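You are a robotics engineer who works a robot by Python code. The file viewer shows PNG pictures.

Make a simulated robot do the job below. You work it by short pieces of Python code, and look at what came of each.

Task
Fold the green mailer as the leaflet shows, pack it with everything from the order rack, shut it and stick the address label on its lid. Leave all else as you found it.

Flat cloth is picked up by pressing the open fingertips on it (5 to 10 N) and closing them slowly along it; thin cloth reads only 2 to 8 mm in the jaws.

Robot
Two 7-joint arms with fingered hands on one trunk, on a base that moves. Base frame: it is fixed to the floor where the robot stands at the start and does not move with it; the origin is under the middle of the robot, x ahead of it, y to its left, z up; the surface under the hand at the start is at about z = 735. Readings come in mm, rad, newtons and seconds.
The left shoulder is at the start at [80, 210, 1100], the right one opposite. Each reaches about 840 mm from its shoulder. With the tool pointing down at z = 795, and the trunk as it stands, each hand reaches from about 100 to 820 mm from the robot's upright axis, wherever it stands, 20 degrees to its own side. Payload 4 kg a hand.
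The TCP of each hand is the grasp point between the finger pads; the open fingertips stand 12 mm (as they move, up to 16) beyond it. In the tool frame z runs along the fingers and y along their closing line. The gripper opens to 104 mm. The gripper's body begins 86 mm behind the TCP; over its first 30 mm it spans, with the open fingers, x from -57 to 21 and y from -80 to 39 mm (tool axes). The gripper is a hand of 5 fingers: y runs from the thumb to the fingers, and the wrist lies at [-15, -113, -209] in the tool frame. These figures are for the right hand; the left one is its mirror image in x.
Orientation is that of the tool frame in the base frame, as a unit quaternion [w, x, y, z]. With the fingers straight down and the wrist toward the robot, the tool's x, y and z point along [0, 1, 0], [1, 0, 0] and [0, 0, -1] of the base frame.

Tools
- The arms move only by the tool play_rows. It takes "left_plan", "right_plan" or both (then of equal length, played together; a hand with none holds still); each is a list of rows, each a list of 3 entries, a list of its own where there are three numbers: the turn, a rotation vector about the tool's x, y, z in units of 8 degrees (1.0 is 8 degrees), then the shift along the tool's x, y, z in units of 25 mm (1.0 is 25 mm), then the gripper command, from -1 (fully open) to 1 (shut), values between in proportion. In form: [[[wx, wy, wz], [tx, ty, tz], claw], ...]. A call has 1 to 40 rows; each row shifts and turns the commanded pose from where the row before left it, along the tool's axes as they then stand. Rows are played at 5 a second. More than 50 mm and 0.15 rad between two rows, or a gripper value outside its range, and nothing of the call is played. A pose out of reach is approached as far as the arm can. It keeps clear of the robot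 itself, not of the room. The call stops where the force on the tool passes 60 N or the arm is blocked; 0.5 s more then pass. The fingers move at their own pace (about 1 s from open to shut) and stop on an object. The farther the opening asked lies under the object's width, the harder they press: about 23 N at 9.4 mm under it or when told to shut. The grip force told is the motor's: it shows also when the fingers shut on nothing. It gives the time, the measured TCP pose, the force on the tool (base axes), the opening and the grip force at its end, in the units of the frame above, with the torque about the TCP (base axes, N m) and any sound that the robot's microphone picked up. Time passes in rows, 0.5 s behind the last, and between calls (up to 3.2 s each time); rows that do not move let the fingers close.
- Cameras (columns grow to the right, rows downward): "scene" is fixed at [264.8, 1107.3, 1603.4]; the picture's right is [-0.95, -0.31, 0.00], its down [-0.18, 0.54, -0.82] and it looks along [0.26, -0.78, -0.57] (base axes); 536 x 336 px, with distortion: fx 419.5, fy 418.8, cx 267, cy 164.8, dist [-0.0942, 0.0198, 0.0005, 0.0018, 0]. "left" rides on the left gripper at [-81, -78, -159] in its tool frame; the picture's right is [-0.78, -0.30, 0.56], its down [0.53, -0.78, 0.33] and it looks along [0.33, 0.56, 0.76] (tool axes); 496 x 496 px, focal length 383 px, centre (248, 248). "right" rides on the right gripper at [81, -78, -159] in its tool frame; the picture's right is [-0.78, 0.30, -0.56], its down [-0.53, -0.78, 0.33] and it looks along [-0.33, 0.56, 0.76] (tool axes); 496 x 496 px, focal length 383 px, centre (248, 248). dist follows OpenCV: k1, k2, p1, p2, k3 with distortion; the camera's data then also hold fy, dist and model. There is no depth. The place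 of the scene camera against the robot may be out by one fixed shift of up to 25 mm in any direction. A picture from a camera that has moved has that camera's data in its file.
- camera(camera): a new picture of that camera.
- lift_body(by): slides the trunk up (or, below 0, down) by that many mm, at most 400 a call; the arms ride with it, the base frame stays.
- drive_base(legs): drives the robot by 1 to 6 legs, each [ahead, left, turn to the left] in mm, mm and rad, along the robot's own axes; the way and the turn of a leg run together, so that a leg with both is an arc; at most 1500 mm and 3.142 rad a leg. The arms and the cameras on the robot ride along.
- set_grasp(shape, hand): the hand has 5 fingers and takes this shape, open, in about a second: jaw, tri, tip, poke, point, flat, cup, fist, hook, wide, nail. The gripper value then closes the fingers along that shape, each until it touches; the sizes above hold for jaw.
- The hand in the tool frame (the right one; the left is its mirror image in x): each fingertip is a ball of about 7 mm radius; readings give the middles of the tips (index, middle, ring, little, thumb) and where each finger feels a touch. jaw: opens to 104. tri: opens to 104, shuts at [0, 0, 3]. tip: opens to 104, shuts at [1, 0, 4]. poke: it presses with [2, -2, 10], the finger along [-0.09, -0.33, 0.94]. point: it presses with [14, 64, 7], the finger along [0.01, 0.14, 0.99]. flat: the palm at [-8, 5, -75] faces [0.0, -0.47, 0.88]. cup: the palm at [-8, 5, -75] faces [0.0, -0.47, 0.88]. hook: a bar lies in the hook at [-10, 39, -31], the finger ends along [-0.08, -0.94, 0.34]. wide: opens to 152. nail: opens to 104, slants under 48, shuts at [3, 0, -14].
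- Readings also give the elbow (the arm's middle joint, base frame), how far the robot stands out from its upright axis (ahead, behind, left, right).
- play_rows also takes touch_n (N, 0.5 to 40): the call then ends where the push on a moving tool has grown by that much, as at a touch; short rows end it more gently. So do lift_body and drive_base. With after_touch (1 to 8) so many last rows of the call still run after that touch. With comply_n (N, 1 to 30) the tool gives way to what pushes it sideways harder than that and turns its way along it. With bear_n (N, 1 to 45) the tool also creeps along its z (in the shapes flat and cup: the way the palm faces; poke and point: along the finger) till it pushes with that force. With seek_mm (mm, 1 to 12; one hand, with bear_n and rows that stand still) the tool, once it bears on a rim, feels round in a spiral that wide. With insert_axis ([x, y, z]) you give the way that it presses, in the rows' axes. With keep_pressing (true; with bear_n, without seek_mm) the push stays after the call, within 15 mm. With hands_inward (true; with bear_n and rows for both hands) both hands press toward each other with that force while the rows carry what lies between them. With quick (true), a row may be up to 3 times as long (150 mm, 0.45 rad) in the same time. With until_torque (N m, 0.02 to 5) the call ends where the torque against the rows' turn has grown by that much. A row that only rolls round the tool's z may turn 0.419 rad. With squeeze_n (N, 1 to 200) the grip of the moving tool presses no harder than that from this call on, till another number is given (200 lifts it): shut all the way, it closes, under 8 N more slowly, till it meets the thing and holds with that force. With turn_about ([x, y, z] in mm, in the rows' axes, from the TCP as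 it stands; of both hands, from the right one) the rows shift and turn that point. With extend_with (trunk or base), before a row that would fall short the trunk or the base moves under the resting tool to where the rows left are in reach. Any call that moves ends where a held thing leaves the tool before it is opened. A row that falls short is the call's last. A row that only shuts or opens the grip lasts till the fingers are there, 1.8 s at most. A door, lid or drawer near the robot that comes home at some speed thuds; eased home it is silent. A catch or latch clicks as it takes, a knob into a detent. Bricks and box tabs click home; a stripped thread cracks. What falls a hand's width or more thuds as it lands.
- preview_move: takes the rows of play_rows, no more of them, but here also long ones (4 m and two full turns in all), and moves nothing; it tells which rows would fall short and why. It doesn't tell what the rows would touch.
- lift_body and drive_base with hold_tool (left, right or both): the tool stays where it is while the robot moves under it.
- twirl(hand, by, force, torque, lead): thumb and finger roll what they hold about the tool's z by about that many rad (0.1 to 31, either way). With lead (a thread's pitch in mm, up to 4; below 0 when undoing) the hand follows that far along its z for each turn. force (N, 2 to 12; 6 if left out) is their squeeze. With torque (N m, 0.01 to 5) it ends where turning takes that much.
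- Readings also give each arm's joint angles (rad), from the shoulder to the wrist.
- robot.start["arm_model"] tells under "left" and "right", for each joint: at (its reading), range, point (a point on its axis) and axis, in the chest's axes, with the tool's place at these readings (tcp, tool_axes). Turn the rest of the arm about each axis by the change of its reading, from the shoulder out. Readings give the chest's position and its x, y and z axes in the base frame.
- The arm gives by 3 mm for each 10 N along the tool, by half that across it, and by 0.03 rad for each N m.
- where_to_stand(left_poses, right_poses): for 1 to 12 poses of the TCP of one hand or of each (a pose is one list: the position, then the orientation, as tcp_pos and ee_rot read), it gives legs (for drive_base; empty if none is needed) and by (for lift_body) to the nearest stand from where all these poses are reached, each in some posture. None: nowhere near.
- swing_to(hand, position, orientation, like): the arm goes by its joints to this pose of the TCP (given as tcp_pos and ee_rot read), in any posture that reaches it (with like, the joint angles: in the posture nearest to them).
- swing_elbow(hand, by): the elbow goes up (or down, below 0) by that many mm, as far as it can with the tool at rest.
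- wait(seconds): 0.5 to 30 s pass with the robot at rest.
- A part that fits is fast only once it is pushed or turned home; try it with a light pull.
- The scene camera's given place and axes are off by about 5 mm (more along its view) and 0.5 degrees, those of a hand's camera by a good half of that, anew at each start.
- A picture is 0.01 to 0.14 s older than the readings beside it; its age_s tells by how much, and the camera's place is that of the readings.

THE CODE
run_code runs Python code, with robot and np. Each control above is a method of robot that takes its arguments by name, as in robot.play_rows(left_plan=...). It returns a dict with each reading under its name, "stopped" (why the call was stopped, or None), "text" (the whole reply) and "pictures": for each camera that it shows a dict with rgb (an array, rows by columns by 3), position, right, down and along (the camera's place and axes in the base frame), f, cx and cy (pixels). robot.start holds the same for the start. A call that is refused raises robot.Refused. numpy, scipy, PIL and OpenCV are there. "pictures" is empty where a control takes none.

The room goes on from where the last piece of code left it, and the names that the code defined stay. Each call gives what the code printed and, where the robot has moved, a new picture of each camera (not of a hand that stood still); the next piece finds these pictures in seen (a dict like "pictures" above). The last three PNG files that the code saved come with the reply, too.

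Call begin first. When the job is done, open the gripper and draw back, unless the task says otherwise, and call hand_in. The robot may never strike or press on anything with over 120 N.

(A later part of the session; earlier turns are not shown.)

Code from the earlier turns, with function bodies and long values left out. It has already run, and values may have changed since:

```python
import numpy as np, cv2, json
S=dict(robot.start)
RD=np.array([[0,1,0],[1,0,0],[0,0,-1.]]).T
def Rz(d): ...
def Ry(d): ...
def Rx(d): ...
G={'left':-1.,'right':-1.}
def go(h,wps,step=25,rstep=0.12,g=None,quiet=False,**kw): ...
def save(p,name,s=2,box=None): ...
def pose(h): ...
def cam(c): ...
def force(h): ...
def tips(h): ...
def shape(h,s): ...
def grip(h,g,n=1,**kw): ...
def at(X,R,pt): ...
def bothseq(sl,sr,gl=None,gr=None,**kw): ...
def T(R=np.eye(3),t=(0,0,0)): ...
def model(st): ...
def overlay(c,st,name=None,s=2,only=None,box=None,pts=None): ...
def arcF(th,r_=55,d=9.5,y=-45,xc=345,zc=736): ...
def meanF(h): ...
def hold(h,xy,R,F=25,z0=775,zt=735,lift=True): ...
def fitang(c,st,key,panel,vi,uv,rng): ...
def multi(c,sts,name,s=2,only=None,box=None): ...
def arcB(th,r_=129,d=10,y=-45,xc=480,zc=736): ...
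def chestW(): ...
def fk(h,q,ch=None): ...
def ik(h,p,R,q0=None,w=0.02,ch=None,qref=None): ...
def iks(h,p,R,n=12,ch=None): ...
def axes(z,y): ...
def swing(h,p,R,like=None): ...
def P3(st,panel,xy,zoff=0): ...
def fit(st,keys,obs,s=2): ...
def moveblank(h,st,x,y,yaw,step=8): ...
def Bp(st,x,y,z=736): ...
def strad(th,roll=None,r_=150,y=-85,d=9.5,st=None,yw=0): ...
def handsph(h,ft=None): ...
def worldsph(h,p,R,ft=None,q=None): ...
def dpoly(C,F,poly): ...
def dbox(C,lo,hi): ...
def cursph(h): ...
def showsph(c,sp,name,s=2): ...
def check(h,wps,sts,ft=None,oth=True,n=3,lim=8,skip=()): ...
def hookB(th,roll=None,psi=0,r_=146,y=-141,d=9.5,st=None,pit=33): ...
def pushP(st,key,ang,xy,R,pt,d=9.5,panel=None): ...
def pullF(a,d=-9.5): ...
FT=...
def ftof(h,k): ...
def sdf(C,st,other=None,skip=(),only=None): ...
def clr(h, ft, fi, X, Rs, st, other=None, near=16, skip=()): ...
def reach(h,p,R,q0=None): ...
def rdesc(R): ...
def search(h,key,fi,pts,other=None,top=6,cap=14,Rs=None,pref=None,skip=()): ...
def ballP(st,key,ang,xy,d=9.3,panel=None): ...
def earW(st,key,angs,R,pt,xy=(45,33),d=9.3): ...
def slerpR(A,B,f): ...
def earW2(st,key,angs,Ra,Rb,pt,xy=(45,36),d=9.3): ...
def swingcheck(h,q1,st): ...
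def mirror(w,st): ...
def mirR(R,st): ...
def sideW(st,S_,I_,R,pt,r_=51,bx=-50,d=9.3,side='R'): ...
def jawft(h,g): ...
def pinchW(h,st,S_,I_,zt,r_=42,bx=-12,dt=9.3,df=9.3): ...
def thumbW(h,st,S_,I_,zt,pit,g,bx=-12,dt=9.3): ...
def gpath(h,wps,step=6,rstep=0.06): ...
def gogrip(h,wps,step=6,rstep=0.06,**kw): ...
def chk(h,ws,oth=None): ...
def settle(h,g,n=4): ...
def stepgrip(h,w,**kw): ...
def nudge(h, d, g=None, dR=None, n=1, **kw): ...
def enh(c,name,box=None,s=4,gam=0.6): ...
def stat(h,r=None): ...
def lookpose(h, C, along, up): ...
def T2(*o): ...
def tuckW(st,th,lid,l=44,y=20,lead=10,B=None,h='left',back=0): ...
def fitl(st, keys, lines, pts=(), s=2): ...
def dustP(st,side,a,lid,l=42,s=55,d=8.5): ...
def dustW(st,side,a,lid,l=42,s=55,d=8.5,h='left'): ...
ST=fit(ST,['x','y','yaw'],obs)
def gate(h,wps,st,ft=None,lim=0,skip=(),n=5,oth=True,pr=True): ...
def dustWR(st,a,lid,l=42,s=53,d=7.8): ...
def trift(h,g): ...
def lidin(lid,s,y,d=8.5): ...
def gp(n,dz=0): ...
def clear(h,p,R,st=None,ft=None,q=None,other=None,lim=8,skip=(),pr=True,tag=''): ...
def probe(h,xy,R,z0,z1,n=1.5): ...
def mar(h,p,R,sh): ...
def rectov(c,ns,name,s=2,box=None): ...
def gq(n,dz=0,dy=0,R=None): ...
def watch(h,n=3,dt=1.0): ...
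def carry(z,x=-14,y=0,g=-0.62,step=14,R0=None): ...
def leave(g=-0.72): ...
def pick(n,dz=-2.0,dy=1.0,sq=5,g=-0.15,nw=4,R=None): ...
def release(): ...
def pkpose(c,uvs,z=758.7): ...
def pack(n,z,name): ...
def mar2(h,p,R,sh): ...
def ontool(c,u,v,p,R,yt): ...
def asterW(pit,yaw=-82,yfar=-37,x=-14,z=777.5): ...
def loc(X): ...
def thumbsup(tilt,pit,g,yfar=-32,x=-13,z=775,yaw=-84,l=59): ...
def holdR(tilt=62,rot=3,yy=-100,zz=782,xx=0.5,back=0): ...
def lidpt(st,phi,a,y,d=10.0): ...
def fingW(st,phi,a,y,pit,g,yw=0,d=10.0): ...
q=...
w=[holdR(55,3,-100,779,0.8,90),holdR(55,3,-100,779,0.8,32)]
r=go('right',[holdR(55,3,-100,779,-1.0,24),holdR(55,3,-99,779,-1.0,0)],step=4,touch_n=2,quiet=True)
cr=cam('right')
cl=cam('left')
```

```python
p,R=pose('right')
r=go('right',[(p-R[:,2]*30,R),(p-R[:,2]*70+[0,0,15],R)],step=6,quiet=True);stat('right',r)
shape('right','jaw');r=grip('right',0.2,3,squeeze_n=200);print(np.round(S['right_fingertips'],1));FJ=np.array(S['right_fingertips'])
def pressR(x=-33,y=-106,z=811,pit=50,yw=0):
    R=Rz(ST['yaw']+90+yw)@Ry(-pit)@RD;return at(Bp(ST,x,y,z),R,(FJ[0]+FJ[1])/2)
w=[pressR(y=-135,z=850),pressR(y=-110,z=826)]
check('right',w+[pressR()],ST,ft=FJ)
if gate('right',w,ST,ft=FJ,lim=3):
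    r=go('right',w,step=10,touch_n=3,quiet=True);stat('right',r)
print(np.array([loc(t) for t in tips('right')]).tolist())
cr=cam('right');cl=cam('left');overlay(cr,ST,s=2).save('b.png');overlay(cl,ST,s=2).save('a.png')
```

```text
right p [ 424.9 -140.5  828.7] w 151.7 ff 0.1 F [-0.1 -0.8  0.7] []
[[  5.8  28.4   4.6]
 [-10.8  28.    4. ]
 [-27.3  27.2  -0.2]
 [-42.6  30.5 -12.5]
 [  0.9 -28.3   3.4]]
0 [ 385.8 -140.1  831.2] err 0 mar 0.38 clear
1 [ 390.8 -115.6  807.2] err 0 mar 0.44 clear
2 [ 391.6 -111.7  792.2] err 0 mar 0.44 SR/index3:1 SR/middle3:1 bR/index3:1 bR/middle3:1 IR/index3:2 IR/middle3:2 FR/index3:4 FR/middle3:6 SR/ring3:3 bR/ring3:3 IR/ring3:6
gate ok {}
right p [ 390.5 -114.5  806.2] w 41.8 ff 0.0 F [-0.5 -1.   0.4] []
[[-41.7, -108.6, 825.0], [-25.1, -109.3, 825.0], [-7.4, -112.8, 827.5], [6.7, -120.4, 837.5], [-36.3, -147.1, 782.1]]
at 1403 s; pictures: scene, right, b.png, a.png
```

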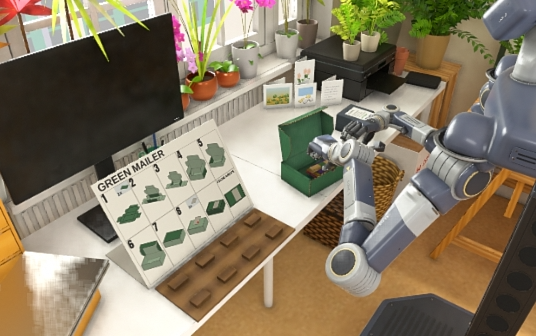

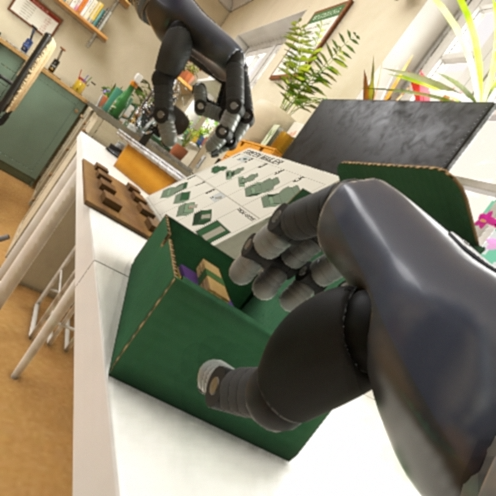

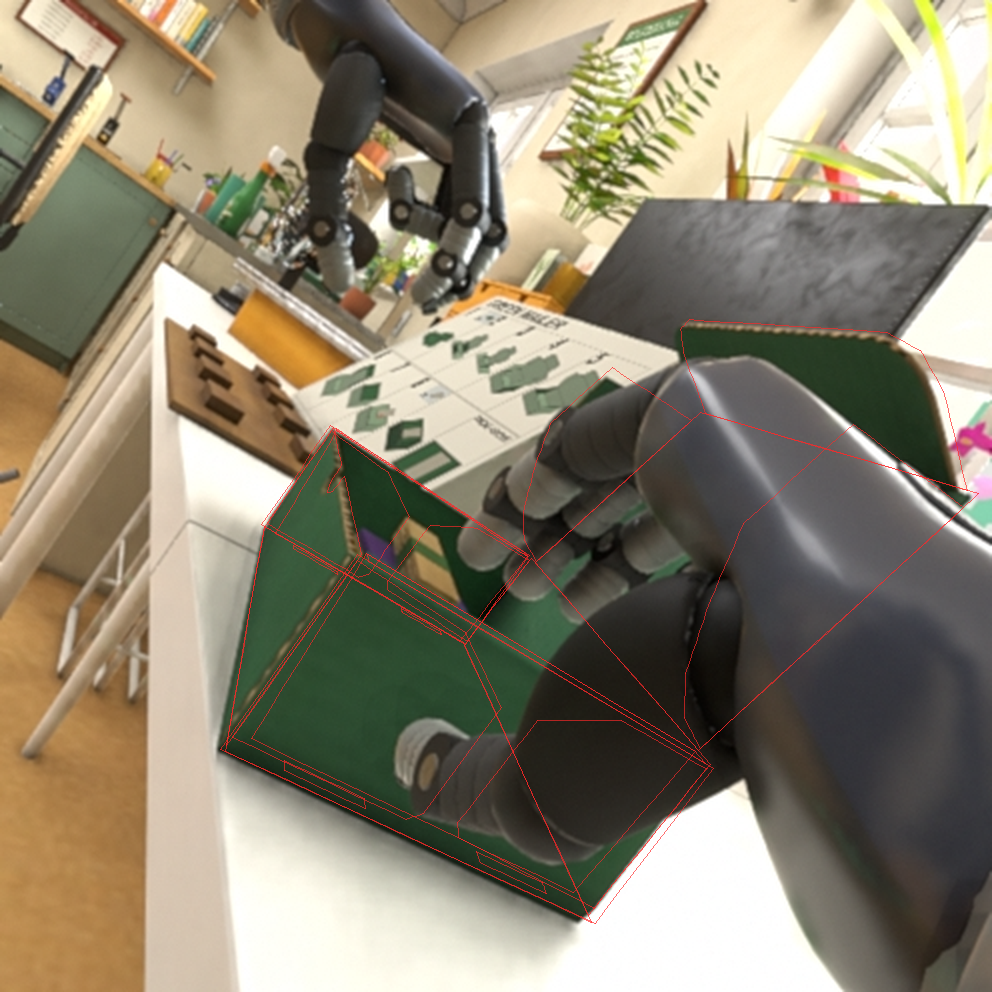

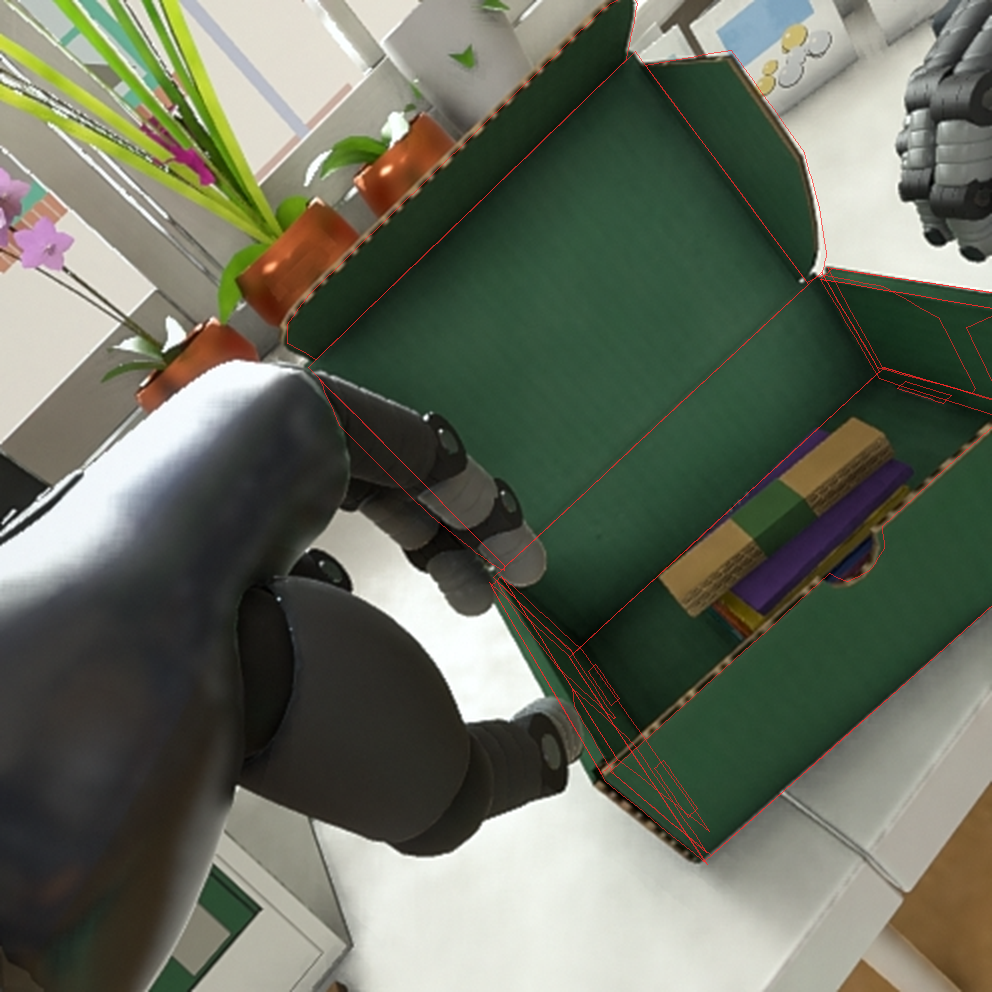

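```python
d=Rz(ST['yaw'])@np.array([0,2.7,0]);ST['x']=round(ST['x']+d[0],1);ST['y']=round(ST['y']+d[1],1);print(ST['x'],ST['y'])
shape('left','jaw');r=grip('left',-0.6,3,squeeze_n=200);FL6=np.array(S['left_fingertips']);print(np.round(FL6,1))
def fingW(st,phi,a,y,pit,ft,yw=0,d=10.0):
    X,s_=lidpt(st,phi,a,y,d);R=Rz(st['yaw']+yw)@Ry(-pit)@RD;return at(X,R,(ft[0]+ft[1])/2),s_
oth=worldsph('right',*pressR(),FJ,S['right_joint angles'])
q=S['left_joint angles']
for phi,a,pit in [(110,20,4),(103,20,4),(90,20,6),(75,20,8),(60,20,8),(45,20,8),(33,20,8)]:
    (p_,R_),s_=fingW(ST,phi,a,-50,pit,FL6);s_['lid']=max(s_['lid'],-11);k=ik('left',p_,R_,q,qref=np.array(q));q=k[0]
    print(phi,np.round(p_),round(k[1],1),round(k[4],2),np.round(q,2),end=' ');clear('left',p_,R_,s_,FL6,q,oth,12)
    clear('right',*pressR(),s_,FJ,None,None,6,skip=('SR','bR','IR','FR'),tag='      R:')
```

```text
452.5 8.6
[[ -5.6  48.7   3.9]
 [ 10.9  49.2   3.8]
 [ 26.6  49.7   0. ]
 [ 42.3  49.6 -15.1]
 [  0.5 -48.9   2.2]]
110 [507. -56. 900.] 0.0 0.7 [-0.1  1.4 -1.2  1.1  0.7 -1.3  0.9]  lid/little2:7 lid/little3:8 lid/index2:9 tuck/little2:7 tuck/little3:8 tuck/thumb1:9
      R: clear
103 [495. -54. 905.] 0.0 0.66 [-0.1  1.4 -1.2  1.1  0.7 -1.3  1. ]  lid/little3:-4 lid/index2:-2 lid/little2:0 tuck/little3:-4 tuck/index2:-2 tuck/little2:0
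      R: clear
90 [471. -49. 909.] 0.0 0.63 [-0.   1.4 -1.3  1.3  0.6 -1.4  1.1]  lid/little3:0 lid/index3:1 lid/middle3:1 tuck/little3:0 tuck/index2:2 tuck/little2:3
      R: clear
75 [444. -43. 906.] 0.0 0.59 [ 0.   1.4 -1.4  1.4  0.6 -1.4  1.2]  lid/index3:1 lid/middle3:1 lid/ring3:2 tuck/little3:4 tuck/index2:7 tuck/index3:8
      R: clear
60 [417. -38. 897.] 0.0 0.57 [ 0.1  1.4 -1.5  1.6  0.6 -1.4  1.3]  lid/index3:1 lid/middle3:1 lid/ring3:3 tuck/little3:9 tuck/index2:11 tuck/index3:11
      R: DR/ring2:1 DR/ring3:2 DR/middle2:3
45 [393. -33. 882.] 0.0 0.55 [ 0.1  1.4 -1.5  1.6  0.6 -1.5  1.4]  lid/index3:1 lid/middle3:1 lid/ring3:4
      R: DR/middle2:-3 DR/middle3:-3 DR/index2:1
33 [378. -30. 866.] 0.0 0.54 [ 0.1  1.3 -1.6  1.7  0.6 -1.5  1.4]  lid/index3:1 lid/middle3:1 lid/ring3:4
      R: DR/index3:-3 DR/middle2:-2 DR/middle3:-2
at 1404 s; pictures: scene, left
```

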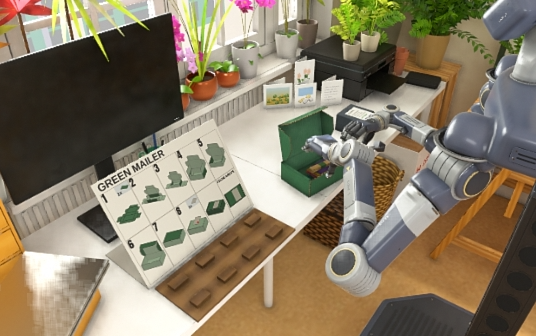

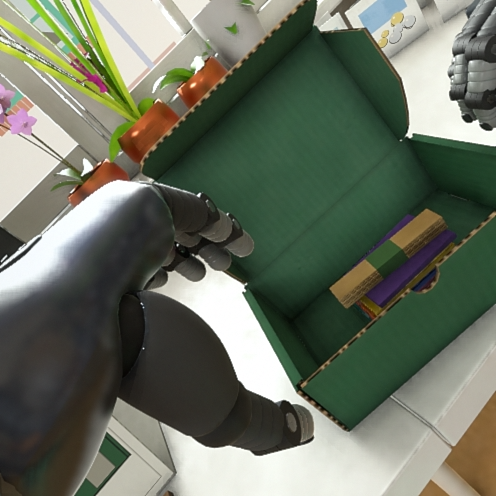

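```python
(p0,R0),_=fingW(ST,113,20,-50,2,FL6)
w=[([385,100,960],Rz(-25)@Ry(-20)@RD),([430,10,1000],R0),(p0+[0,0,85],R0),(p0,R0)]
check('left',w,ST,ft=FL6,lim=12)
if gate('left',w,ST,ft=FL6,lim=3):
    r=go('left',w[:3],step=20,quiet=True);stat('left',r)
    if not r['stopped']:r=go('left',w[3:],step=10,touch_n=3,quiet=True);stat('left',r)
print(np.array([loc(t) for t in tips('left')]).tolist())
cr=cam('right');cl=cam('left');overlay(cr,ST,s=2).save('b.png');overlay(cl,ST,s=2).save('a.png')
```

```text
0 [385. 100. 960.] err 0 mar 0.46 clear
1 [ 430.   10. 1000.] err 0 mar 0.48 clear
2 [512.5 -57.5 984.5] err 0 mar 0.59 clear
3 [512.5 -57.5 899.5] err 0 mar 0.70 tuck/thumb1:4
gate ok {'3:tuck/thumb1': 4}
left p [513.5 -58.3 984.6] w 81.6 ff 0.0 F [ 0.3 -0.4 -0.1] []
left p [511.5 -58.5 899.9] w 81.6 ff 0.0 F [0.  0.2 0.1] []
[[120.2, -59.4, 897.9], [120.6, -42.9, 898.0], [120.9, -27.2, 901.8], [120.2, -11.5, 916.9], [22.6, -53.5, 895.8]]
at 1412 s; pictures: scene, left, b.png, a.png
```

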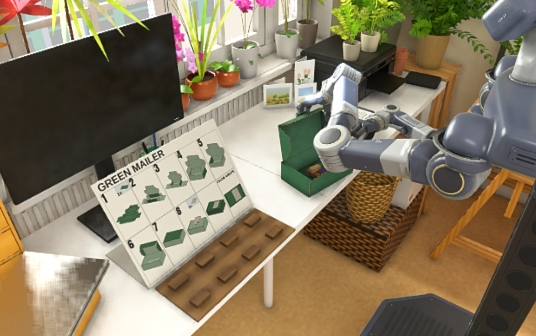

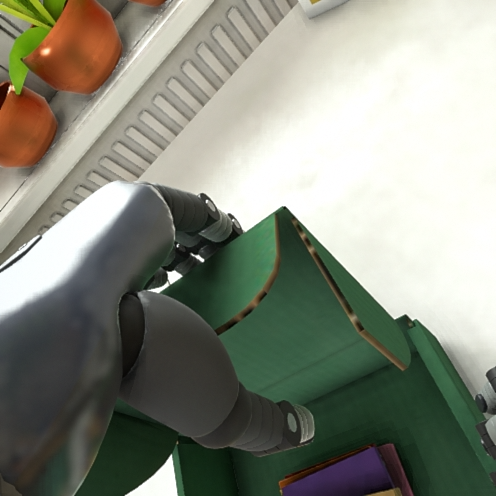

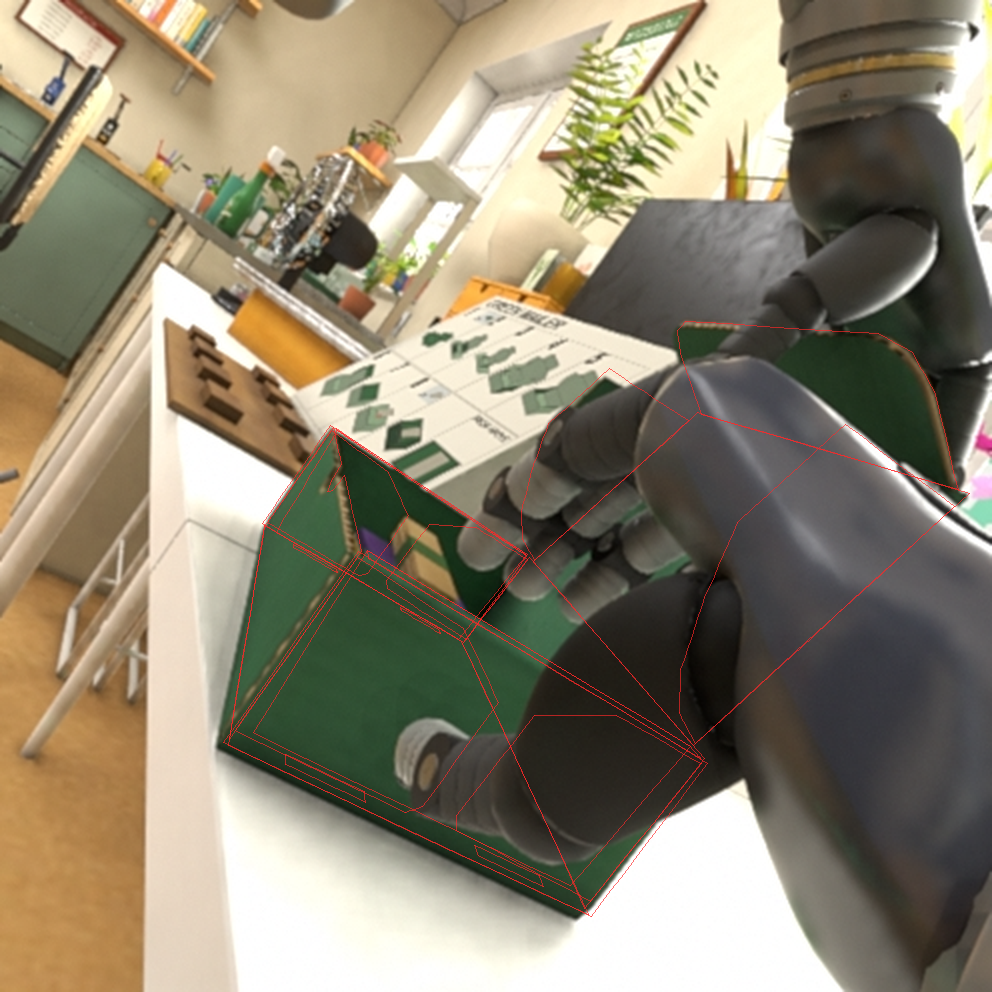

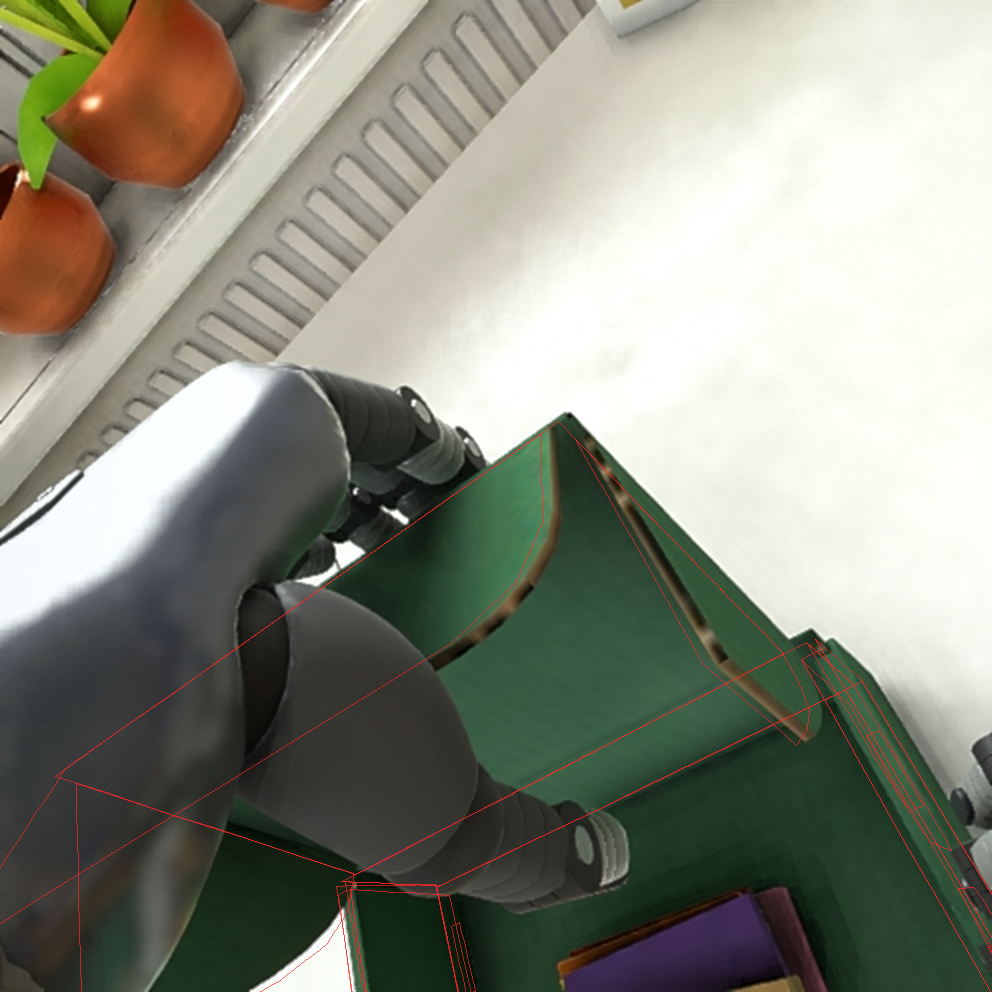

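```python
d=Rz(ST['yaw'])@np.array([-0.7,-0.7,0]);ST['x']=round(ST['x']+d[0],1);ST['y']=round(ST['y']+d[1],1);ST['B']=87;ST['lid']=-10
def pressR(x=-42,y=-106,z=811,pit=53,yw=0):
    R=Rz(ST['yaw']+90+yw)@Ry(-pit)@RD
    v=R@(FJ[2]-FJ[0]);v/=np.linalg.norm(v);t=Rz(ST['yaw'])[:,0];ax=np.cross(v,t)
    from scipy.spatial.transform import Rotation as RR
    R=RR.from_rotvec(ax*0.6).as_matrix()@R
    return at(Bp(ST,x,y,z),R,(FJ[0]+FJ[1])/2)
r=go('right',[pressR(z=822)],step=5,quiet=True);print(np.array([loc(t) for t in tips('right')]).tolist())
r=go('right',[pressR(z=806)],step=1.5,touch_n=3,quiet=True);stat('right',r);print(np.array([loc(t) for t in tips('right')]).tolist())
def touches(h,r):
    p,R=pose(h);t=r.get(h+'_touch')
    print(h,'touch',None if not t else [None if a is None else loc(p+R@np.array(a)).tolist() for a in t])
touches('right',r)
cr=cam('right');cl=cam('left');overlay(cr,ST,s=2).save('b.png');overlay(cl,ST,s=4,box=(370,280,496,496)).save('a.png')
```

```text
[[-51.0, -105.6, 823.7], [-34.4, -105.0, 823.2], [-16.4, -107.1, 825.0], [-1.4, -113.9, 834.2], [-43.9, -141.3, 778.7]]
right p [ 383.1 -107.4  789.4] w 42.0 ff 0.1 F [-0.6 -0.3  2.6] ["stopped in row 12 (right hand): the force on the tool changed by as much as was asked; the commanded pose now lies on the row's line, as far along as the tool got"]
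[[-50.9, -106.7, 809.5], [-33.7, -105.6, 810.5], [-16.3, -108.2, 810.9], [-1.3, -115.1, 820.0], [-43.6, -142.3, 764.4]]
right touch [None, [-31.8, -101.0, 803.7], None, None, None]
at 1416 s; pictures: scene, right, b.png, a.png
```

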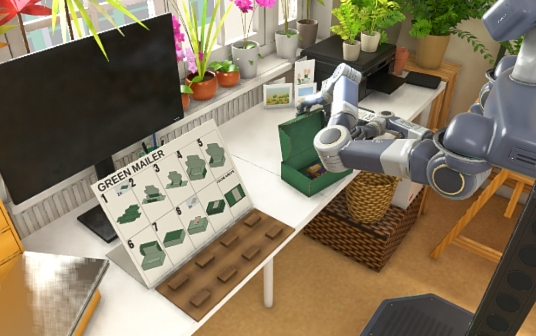

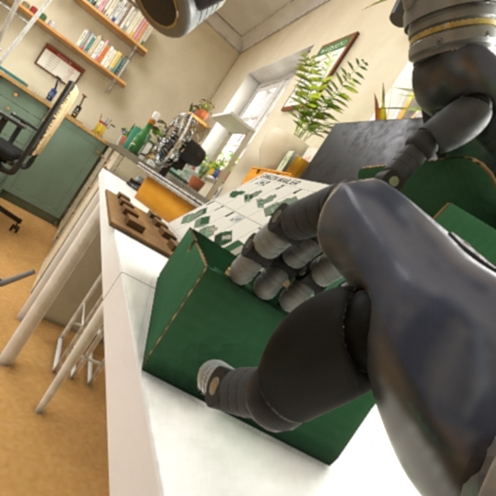

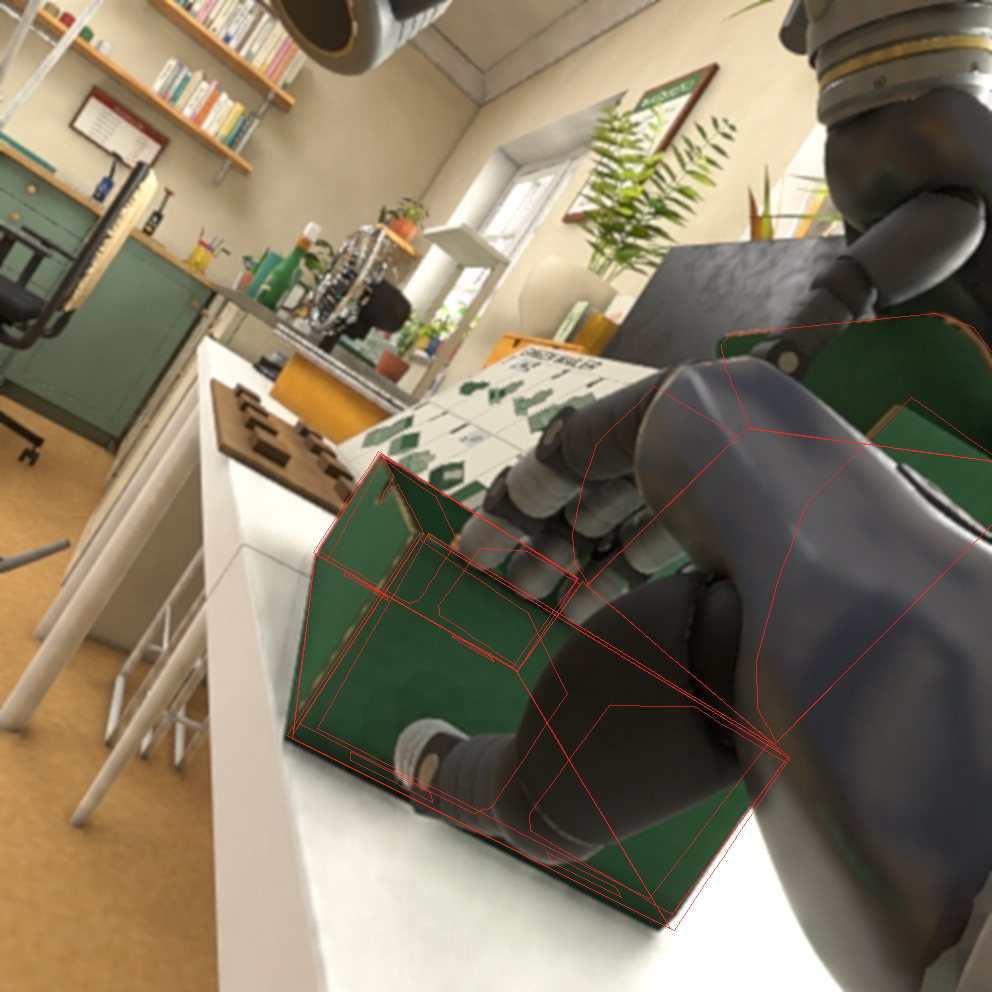

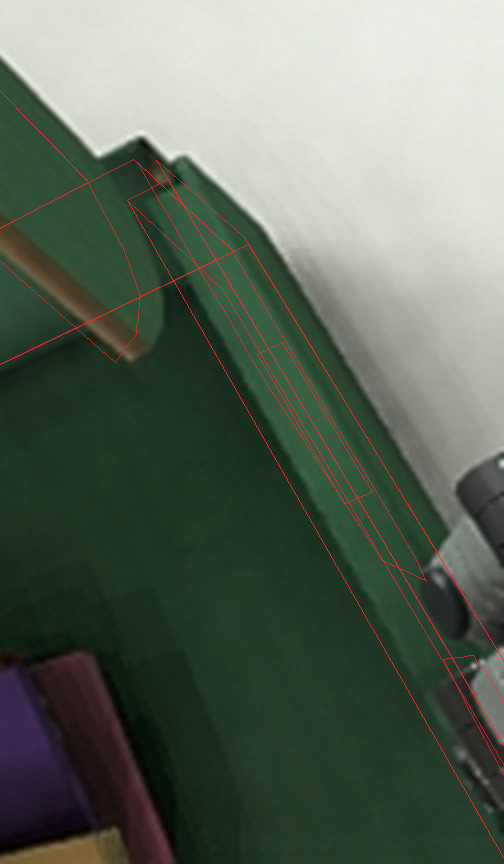

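```python
r=nudge('right',[0,0,-3],n=3);r=grip('right',0.2,3);stat('right',r);touches('right',r);print(np.array([loc(t) for t in tips('right')]).tolist())
cr=cam('right');cl=cam('left');overlay(cl,None,s=8,box=(440,370,496,496),pts=tips('right')[:4]).save('a.png');overlay(cr,None,s=5,box=(190,220,340,340),pts=tips('right')[:4]).save('b.png')
```

```text
right p [ 384.  -108.3  788.2] w 42.4 ff 0.0 F [-1.1 -0.9  4.7] []
right p [ 384.1 -108.   788.7] w 42.4 ff 0.1 F [-0.5 -0.2  6.4] []
right touch [None, [-29.5, -100.8, 803.1], None, None, None]
[[-49.9, -107.2, 808.9], [-33.4, -106.9, 809.9], [-15.3, -108.7, 810.4], [-0.3, -115.6, 819.5], [-42.5, -142.6, 763.7]]
at 1418 s; pictures: scene, a.png, b.png
```

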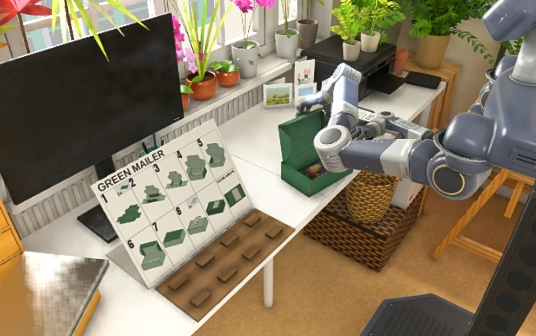

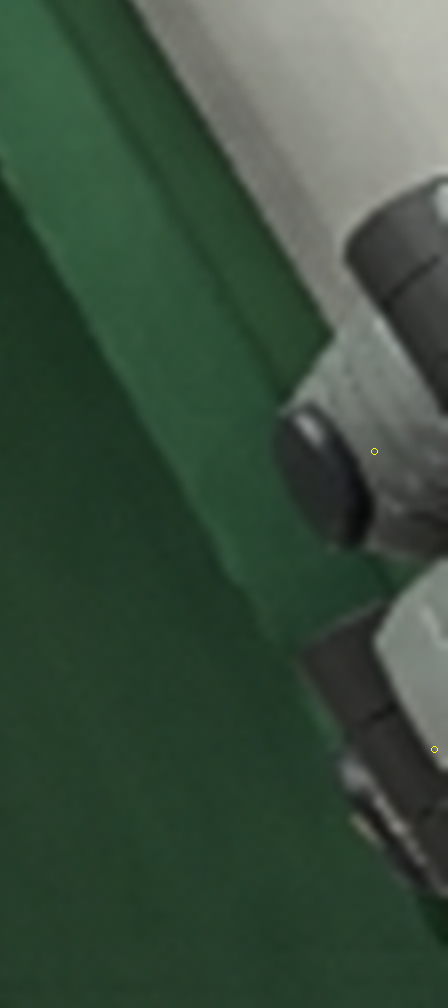

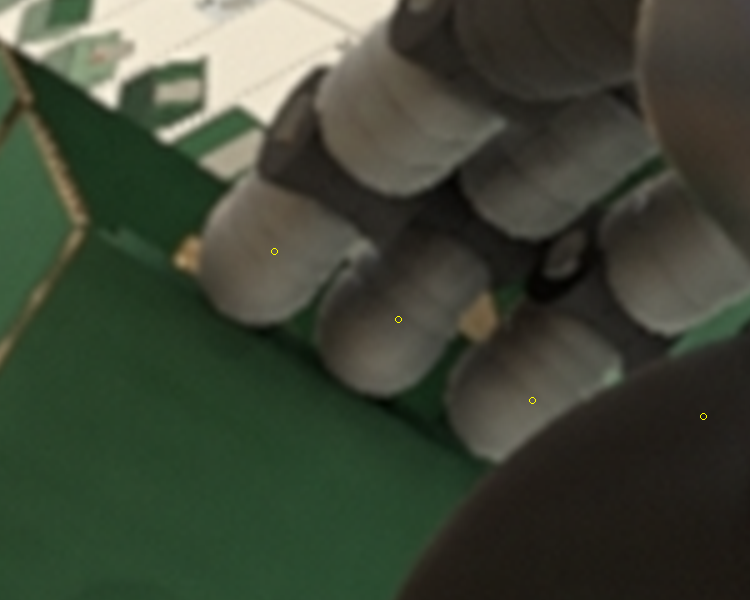

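```python
for i in range(3):
    r=nudge('right',[0,0,-2.5],n=2);r=grip('right',0.2,3);stat('right',r);touches('right',r)
    if force('right')[2]>17:break
print(np.array([loc(t) for t in tips('right')]).tolist())
cr=cam('right');cl=cam('left');overlay(cl,None,s=8,box=(440,370,496,496),pts=tips('right')[:4]).save('a.png');overlay(cr,ST,s=2).save('b.png')
```

```text
right p [ 383.9 -108.6  787.8] w 42.6 ff 0.1 F [ 0.4 -1.   9.6] []
right p [ 384.2 -108.6  788.1] w 41.7 ff 0.0 F [ 0.   0.  12.1] []
right touch [[-50.1, -105.1, 802.2], [-29.3, -101.7, 804.0], None, None, None]
right p [ 383.5 -107.7  789.1] w 41.4 ff 0.1 F [-0.4 -0.3 14.8] []
right p [ 383.3 -107.2  789.2] w 42.5 ff 0.2 F [-1.   1.3 15. ] []
right touch [None, [-30.7, -100.7, 803.9], None, None, None]
right p [ 384.6 -108.1  787.4] w 42.4 ff 0.0 F [-0.9  1.4 17.1] []
right p [ 385.1 -108.   787.5] w 43.0 ff 0.0 F [-0.3  0.9 17.9] []
right touch [[-48.6, -106.5, 802.8], [-30.0, -100.8, 803.5], None, None, None]
[[-48.7, -108.6, 808.8], [-32.3, -105.0, 809.5], [-14.3, -108.8, 809.6], [0.6, -115.9, 818.7], [-41.3, -142.1, 762.3]]
at 1423 s; pictures: scene, a.png, b.png
```

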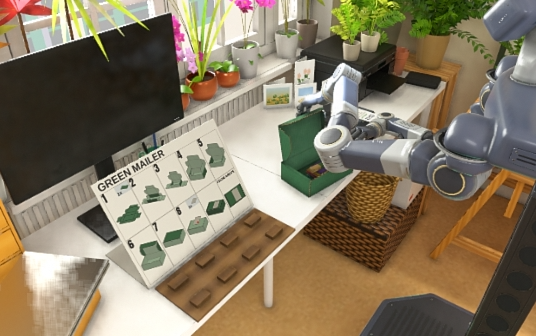

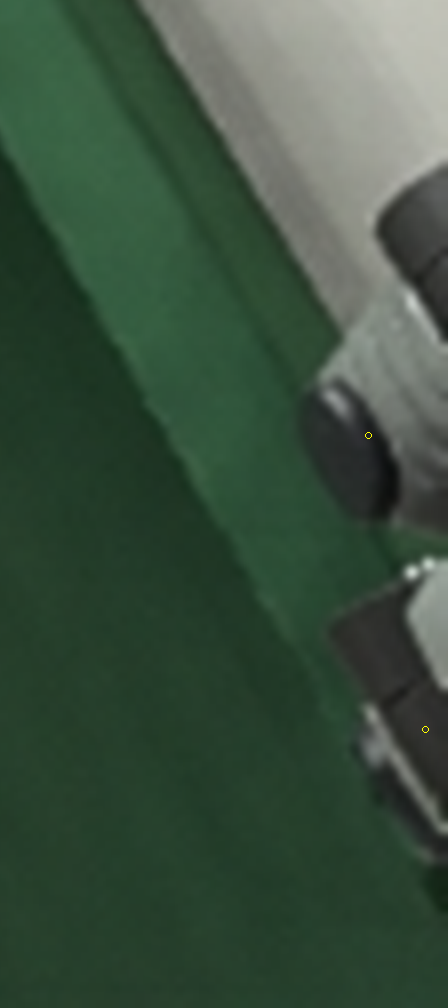

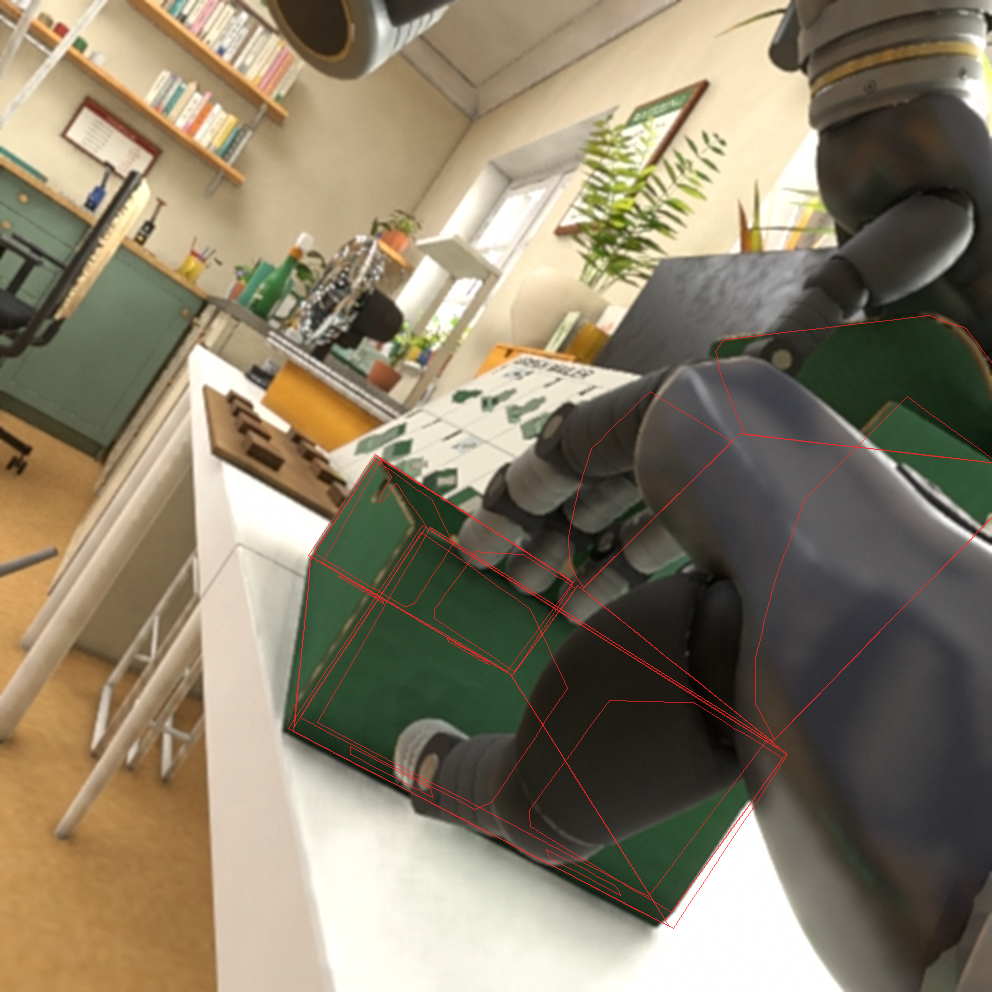

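```python
def lidmove(phis,a=20,y=-50,pit=None,ft=None,tn=8,step=5):
    ft=FL6 if ft is None else ft
    w=[fingW(ST,ph,a,y,np.interp(ph,[75,103],[8,3]) if pit is None else pit,ft)[0] for ph in phis]
    r=go('left',w,step=step,touch_n=tn,quiet=True);s=r['stopped'];r=grip('left',G['left'],3);stat('left',r);stat('right');touches('left',r);touches('right',r)
    if s:print('STOP',s)
    return s
lidmove([104,98,92]);lidmove([85,78])
st=dict(ST,lid=180-ST['B']-78)
cr=cam('right');cl=cam('left');overlay(cr,st,s=2).save('b.png');save(cl,'a.png',2)
```

```text
left p [477.  -48.1 910. ] w 81.6 ff 0.0 F [0.3 0.9 1.9] []
right p [ 386.1 -108.   787.1] w 41.0 ff 0.0 F [ 2.2  3.9 19.7] []
left touch [None, None, None, [75.6, -6.9, 931.2], None]
right touch [[-49.2, -106.4, 801.4], [-30.3, -101.5, 800.8], None, None, None]
left p [449.1 -47.6 905.1] w 81.5 ff 0.1 F [ 0.3 -0.3  0.5] []
right p [ 385.8 -108.3  787.1] w 41.7 ff 0.0 F [ 1.3  3.2 19.8] []
left touch [None, [51.8, -43.6, 907.4], None, None, None]
right touch [[-47.6, -106.6, 802.1], [-30.2, -102.8, 801.3], None, None, None]
at 1430 s; pictures: scene, left, b.png, a.png
```

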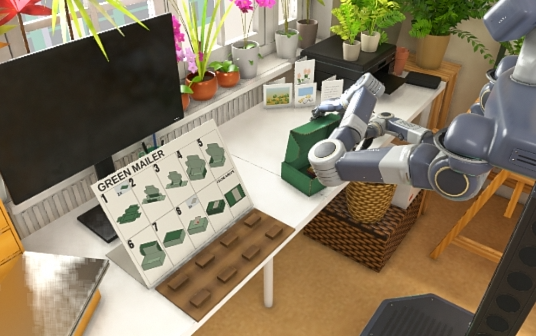

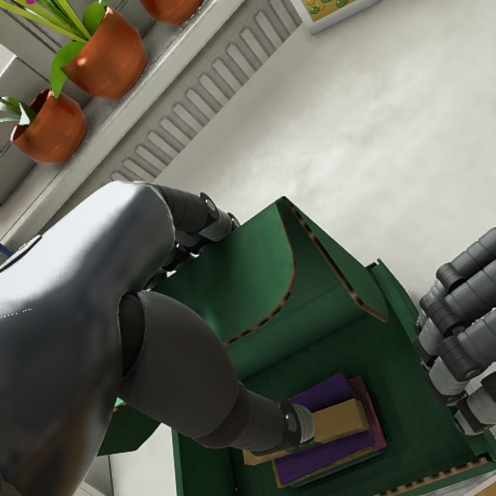

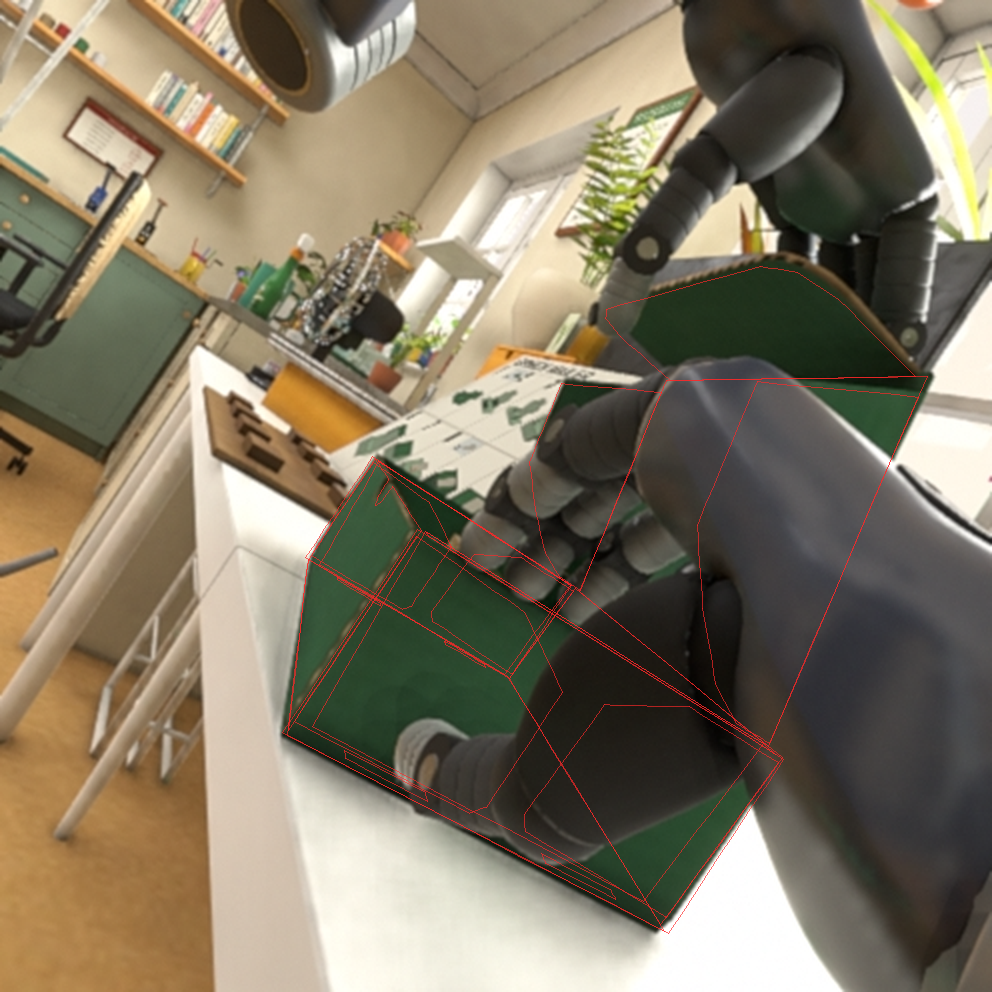

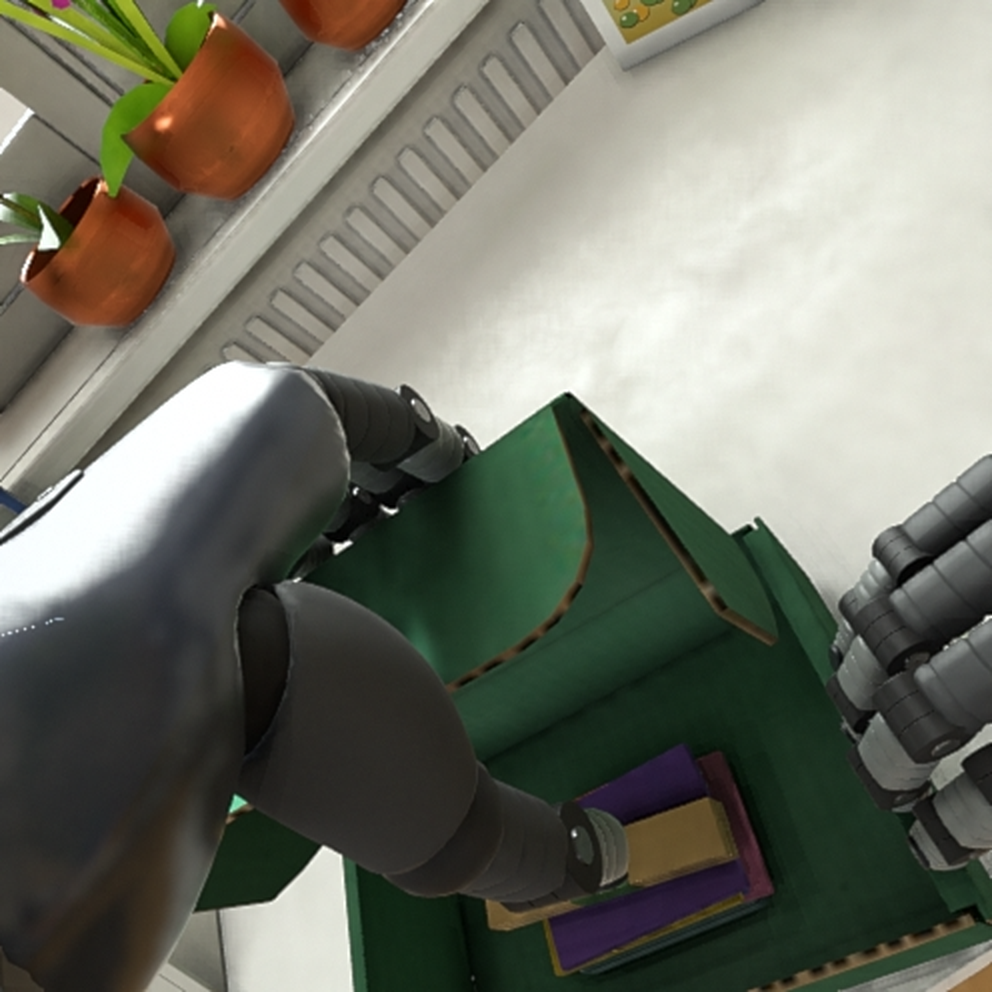

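```python
lidmove([72,65,58],tn=4)
st=dict(ST,lid=180-ST['B']-58)
cr=cam('right');cl=cam('left');cs=cam('scene');save(cr,'b.png',2);save(cl,'a.png',2);save(cs,'c.png',8,(265,105,375,205))
```

```text
left p [412.3 -36.9 896.1] w 82.1 ff 0.1 F [ 1.4 -0.3  1.3] []
right p [ 382.6 -108.5  788. ] w 41.1 ff 0.0 F [-1.5  3.2 19.8] []
left touch [[14.1, -57.9, 895.5], [13.3, -40.7, 896.0], None, None, None]
right touch [[-50.8, -107.4, 802.6], [-31.7, -102.7, 803.0], None, None, None]
at 1433 s; pictures: scene, left, b.png, a.png, c.png
```

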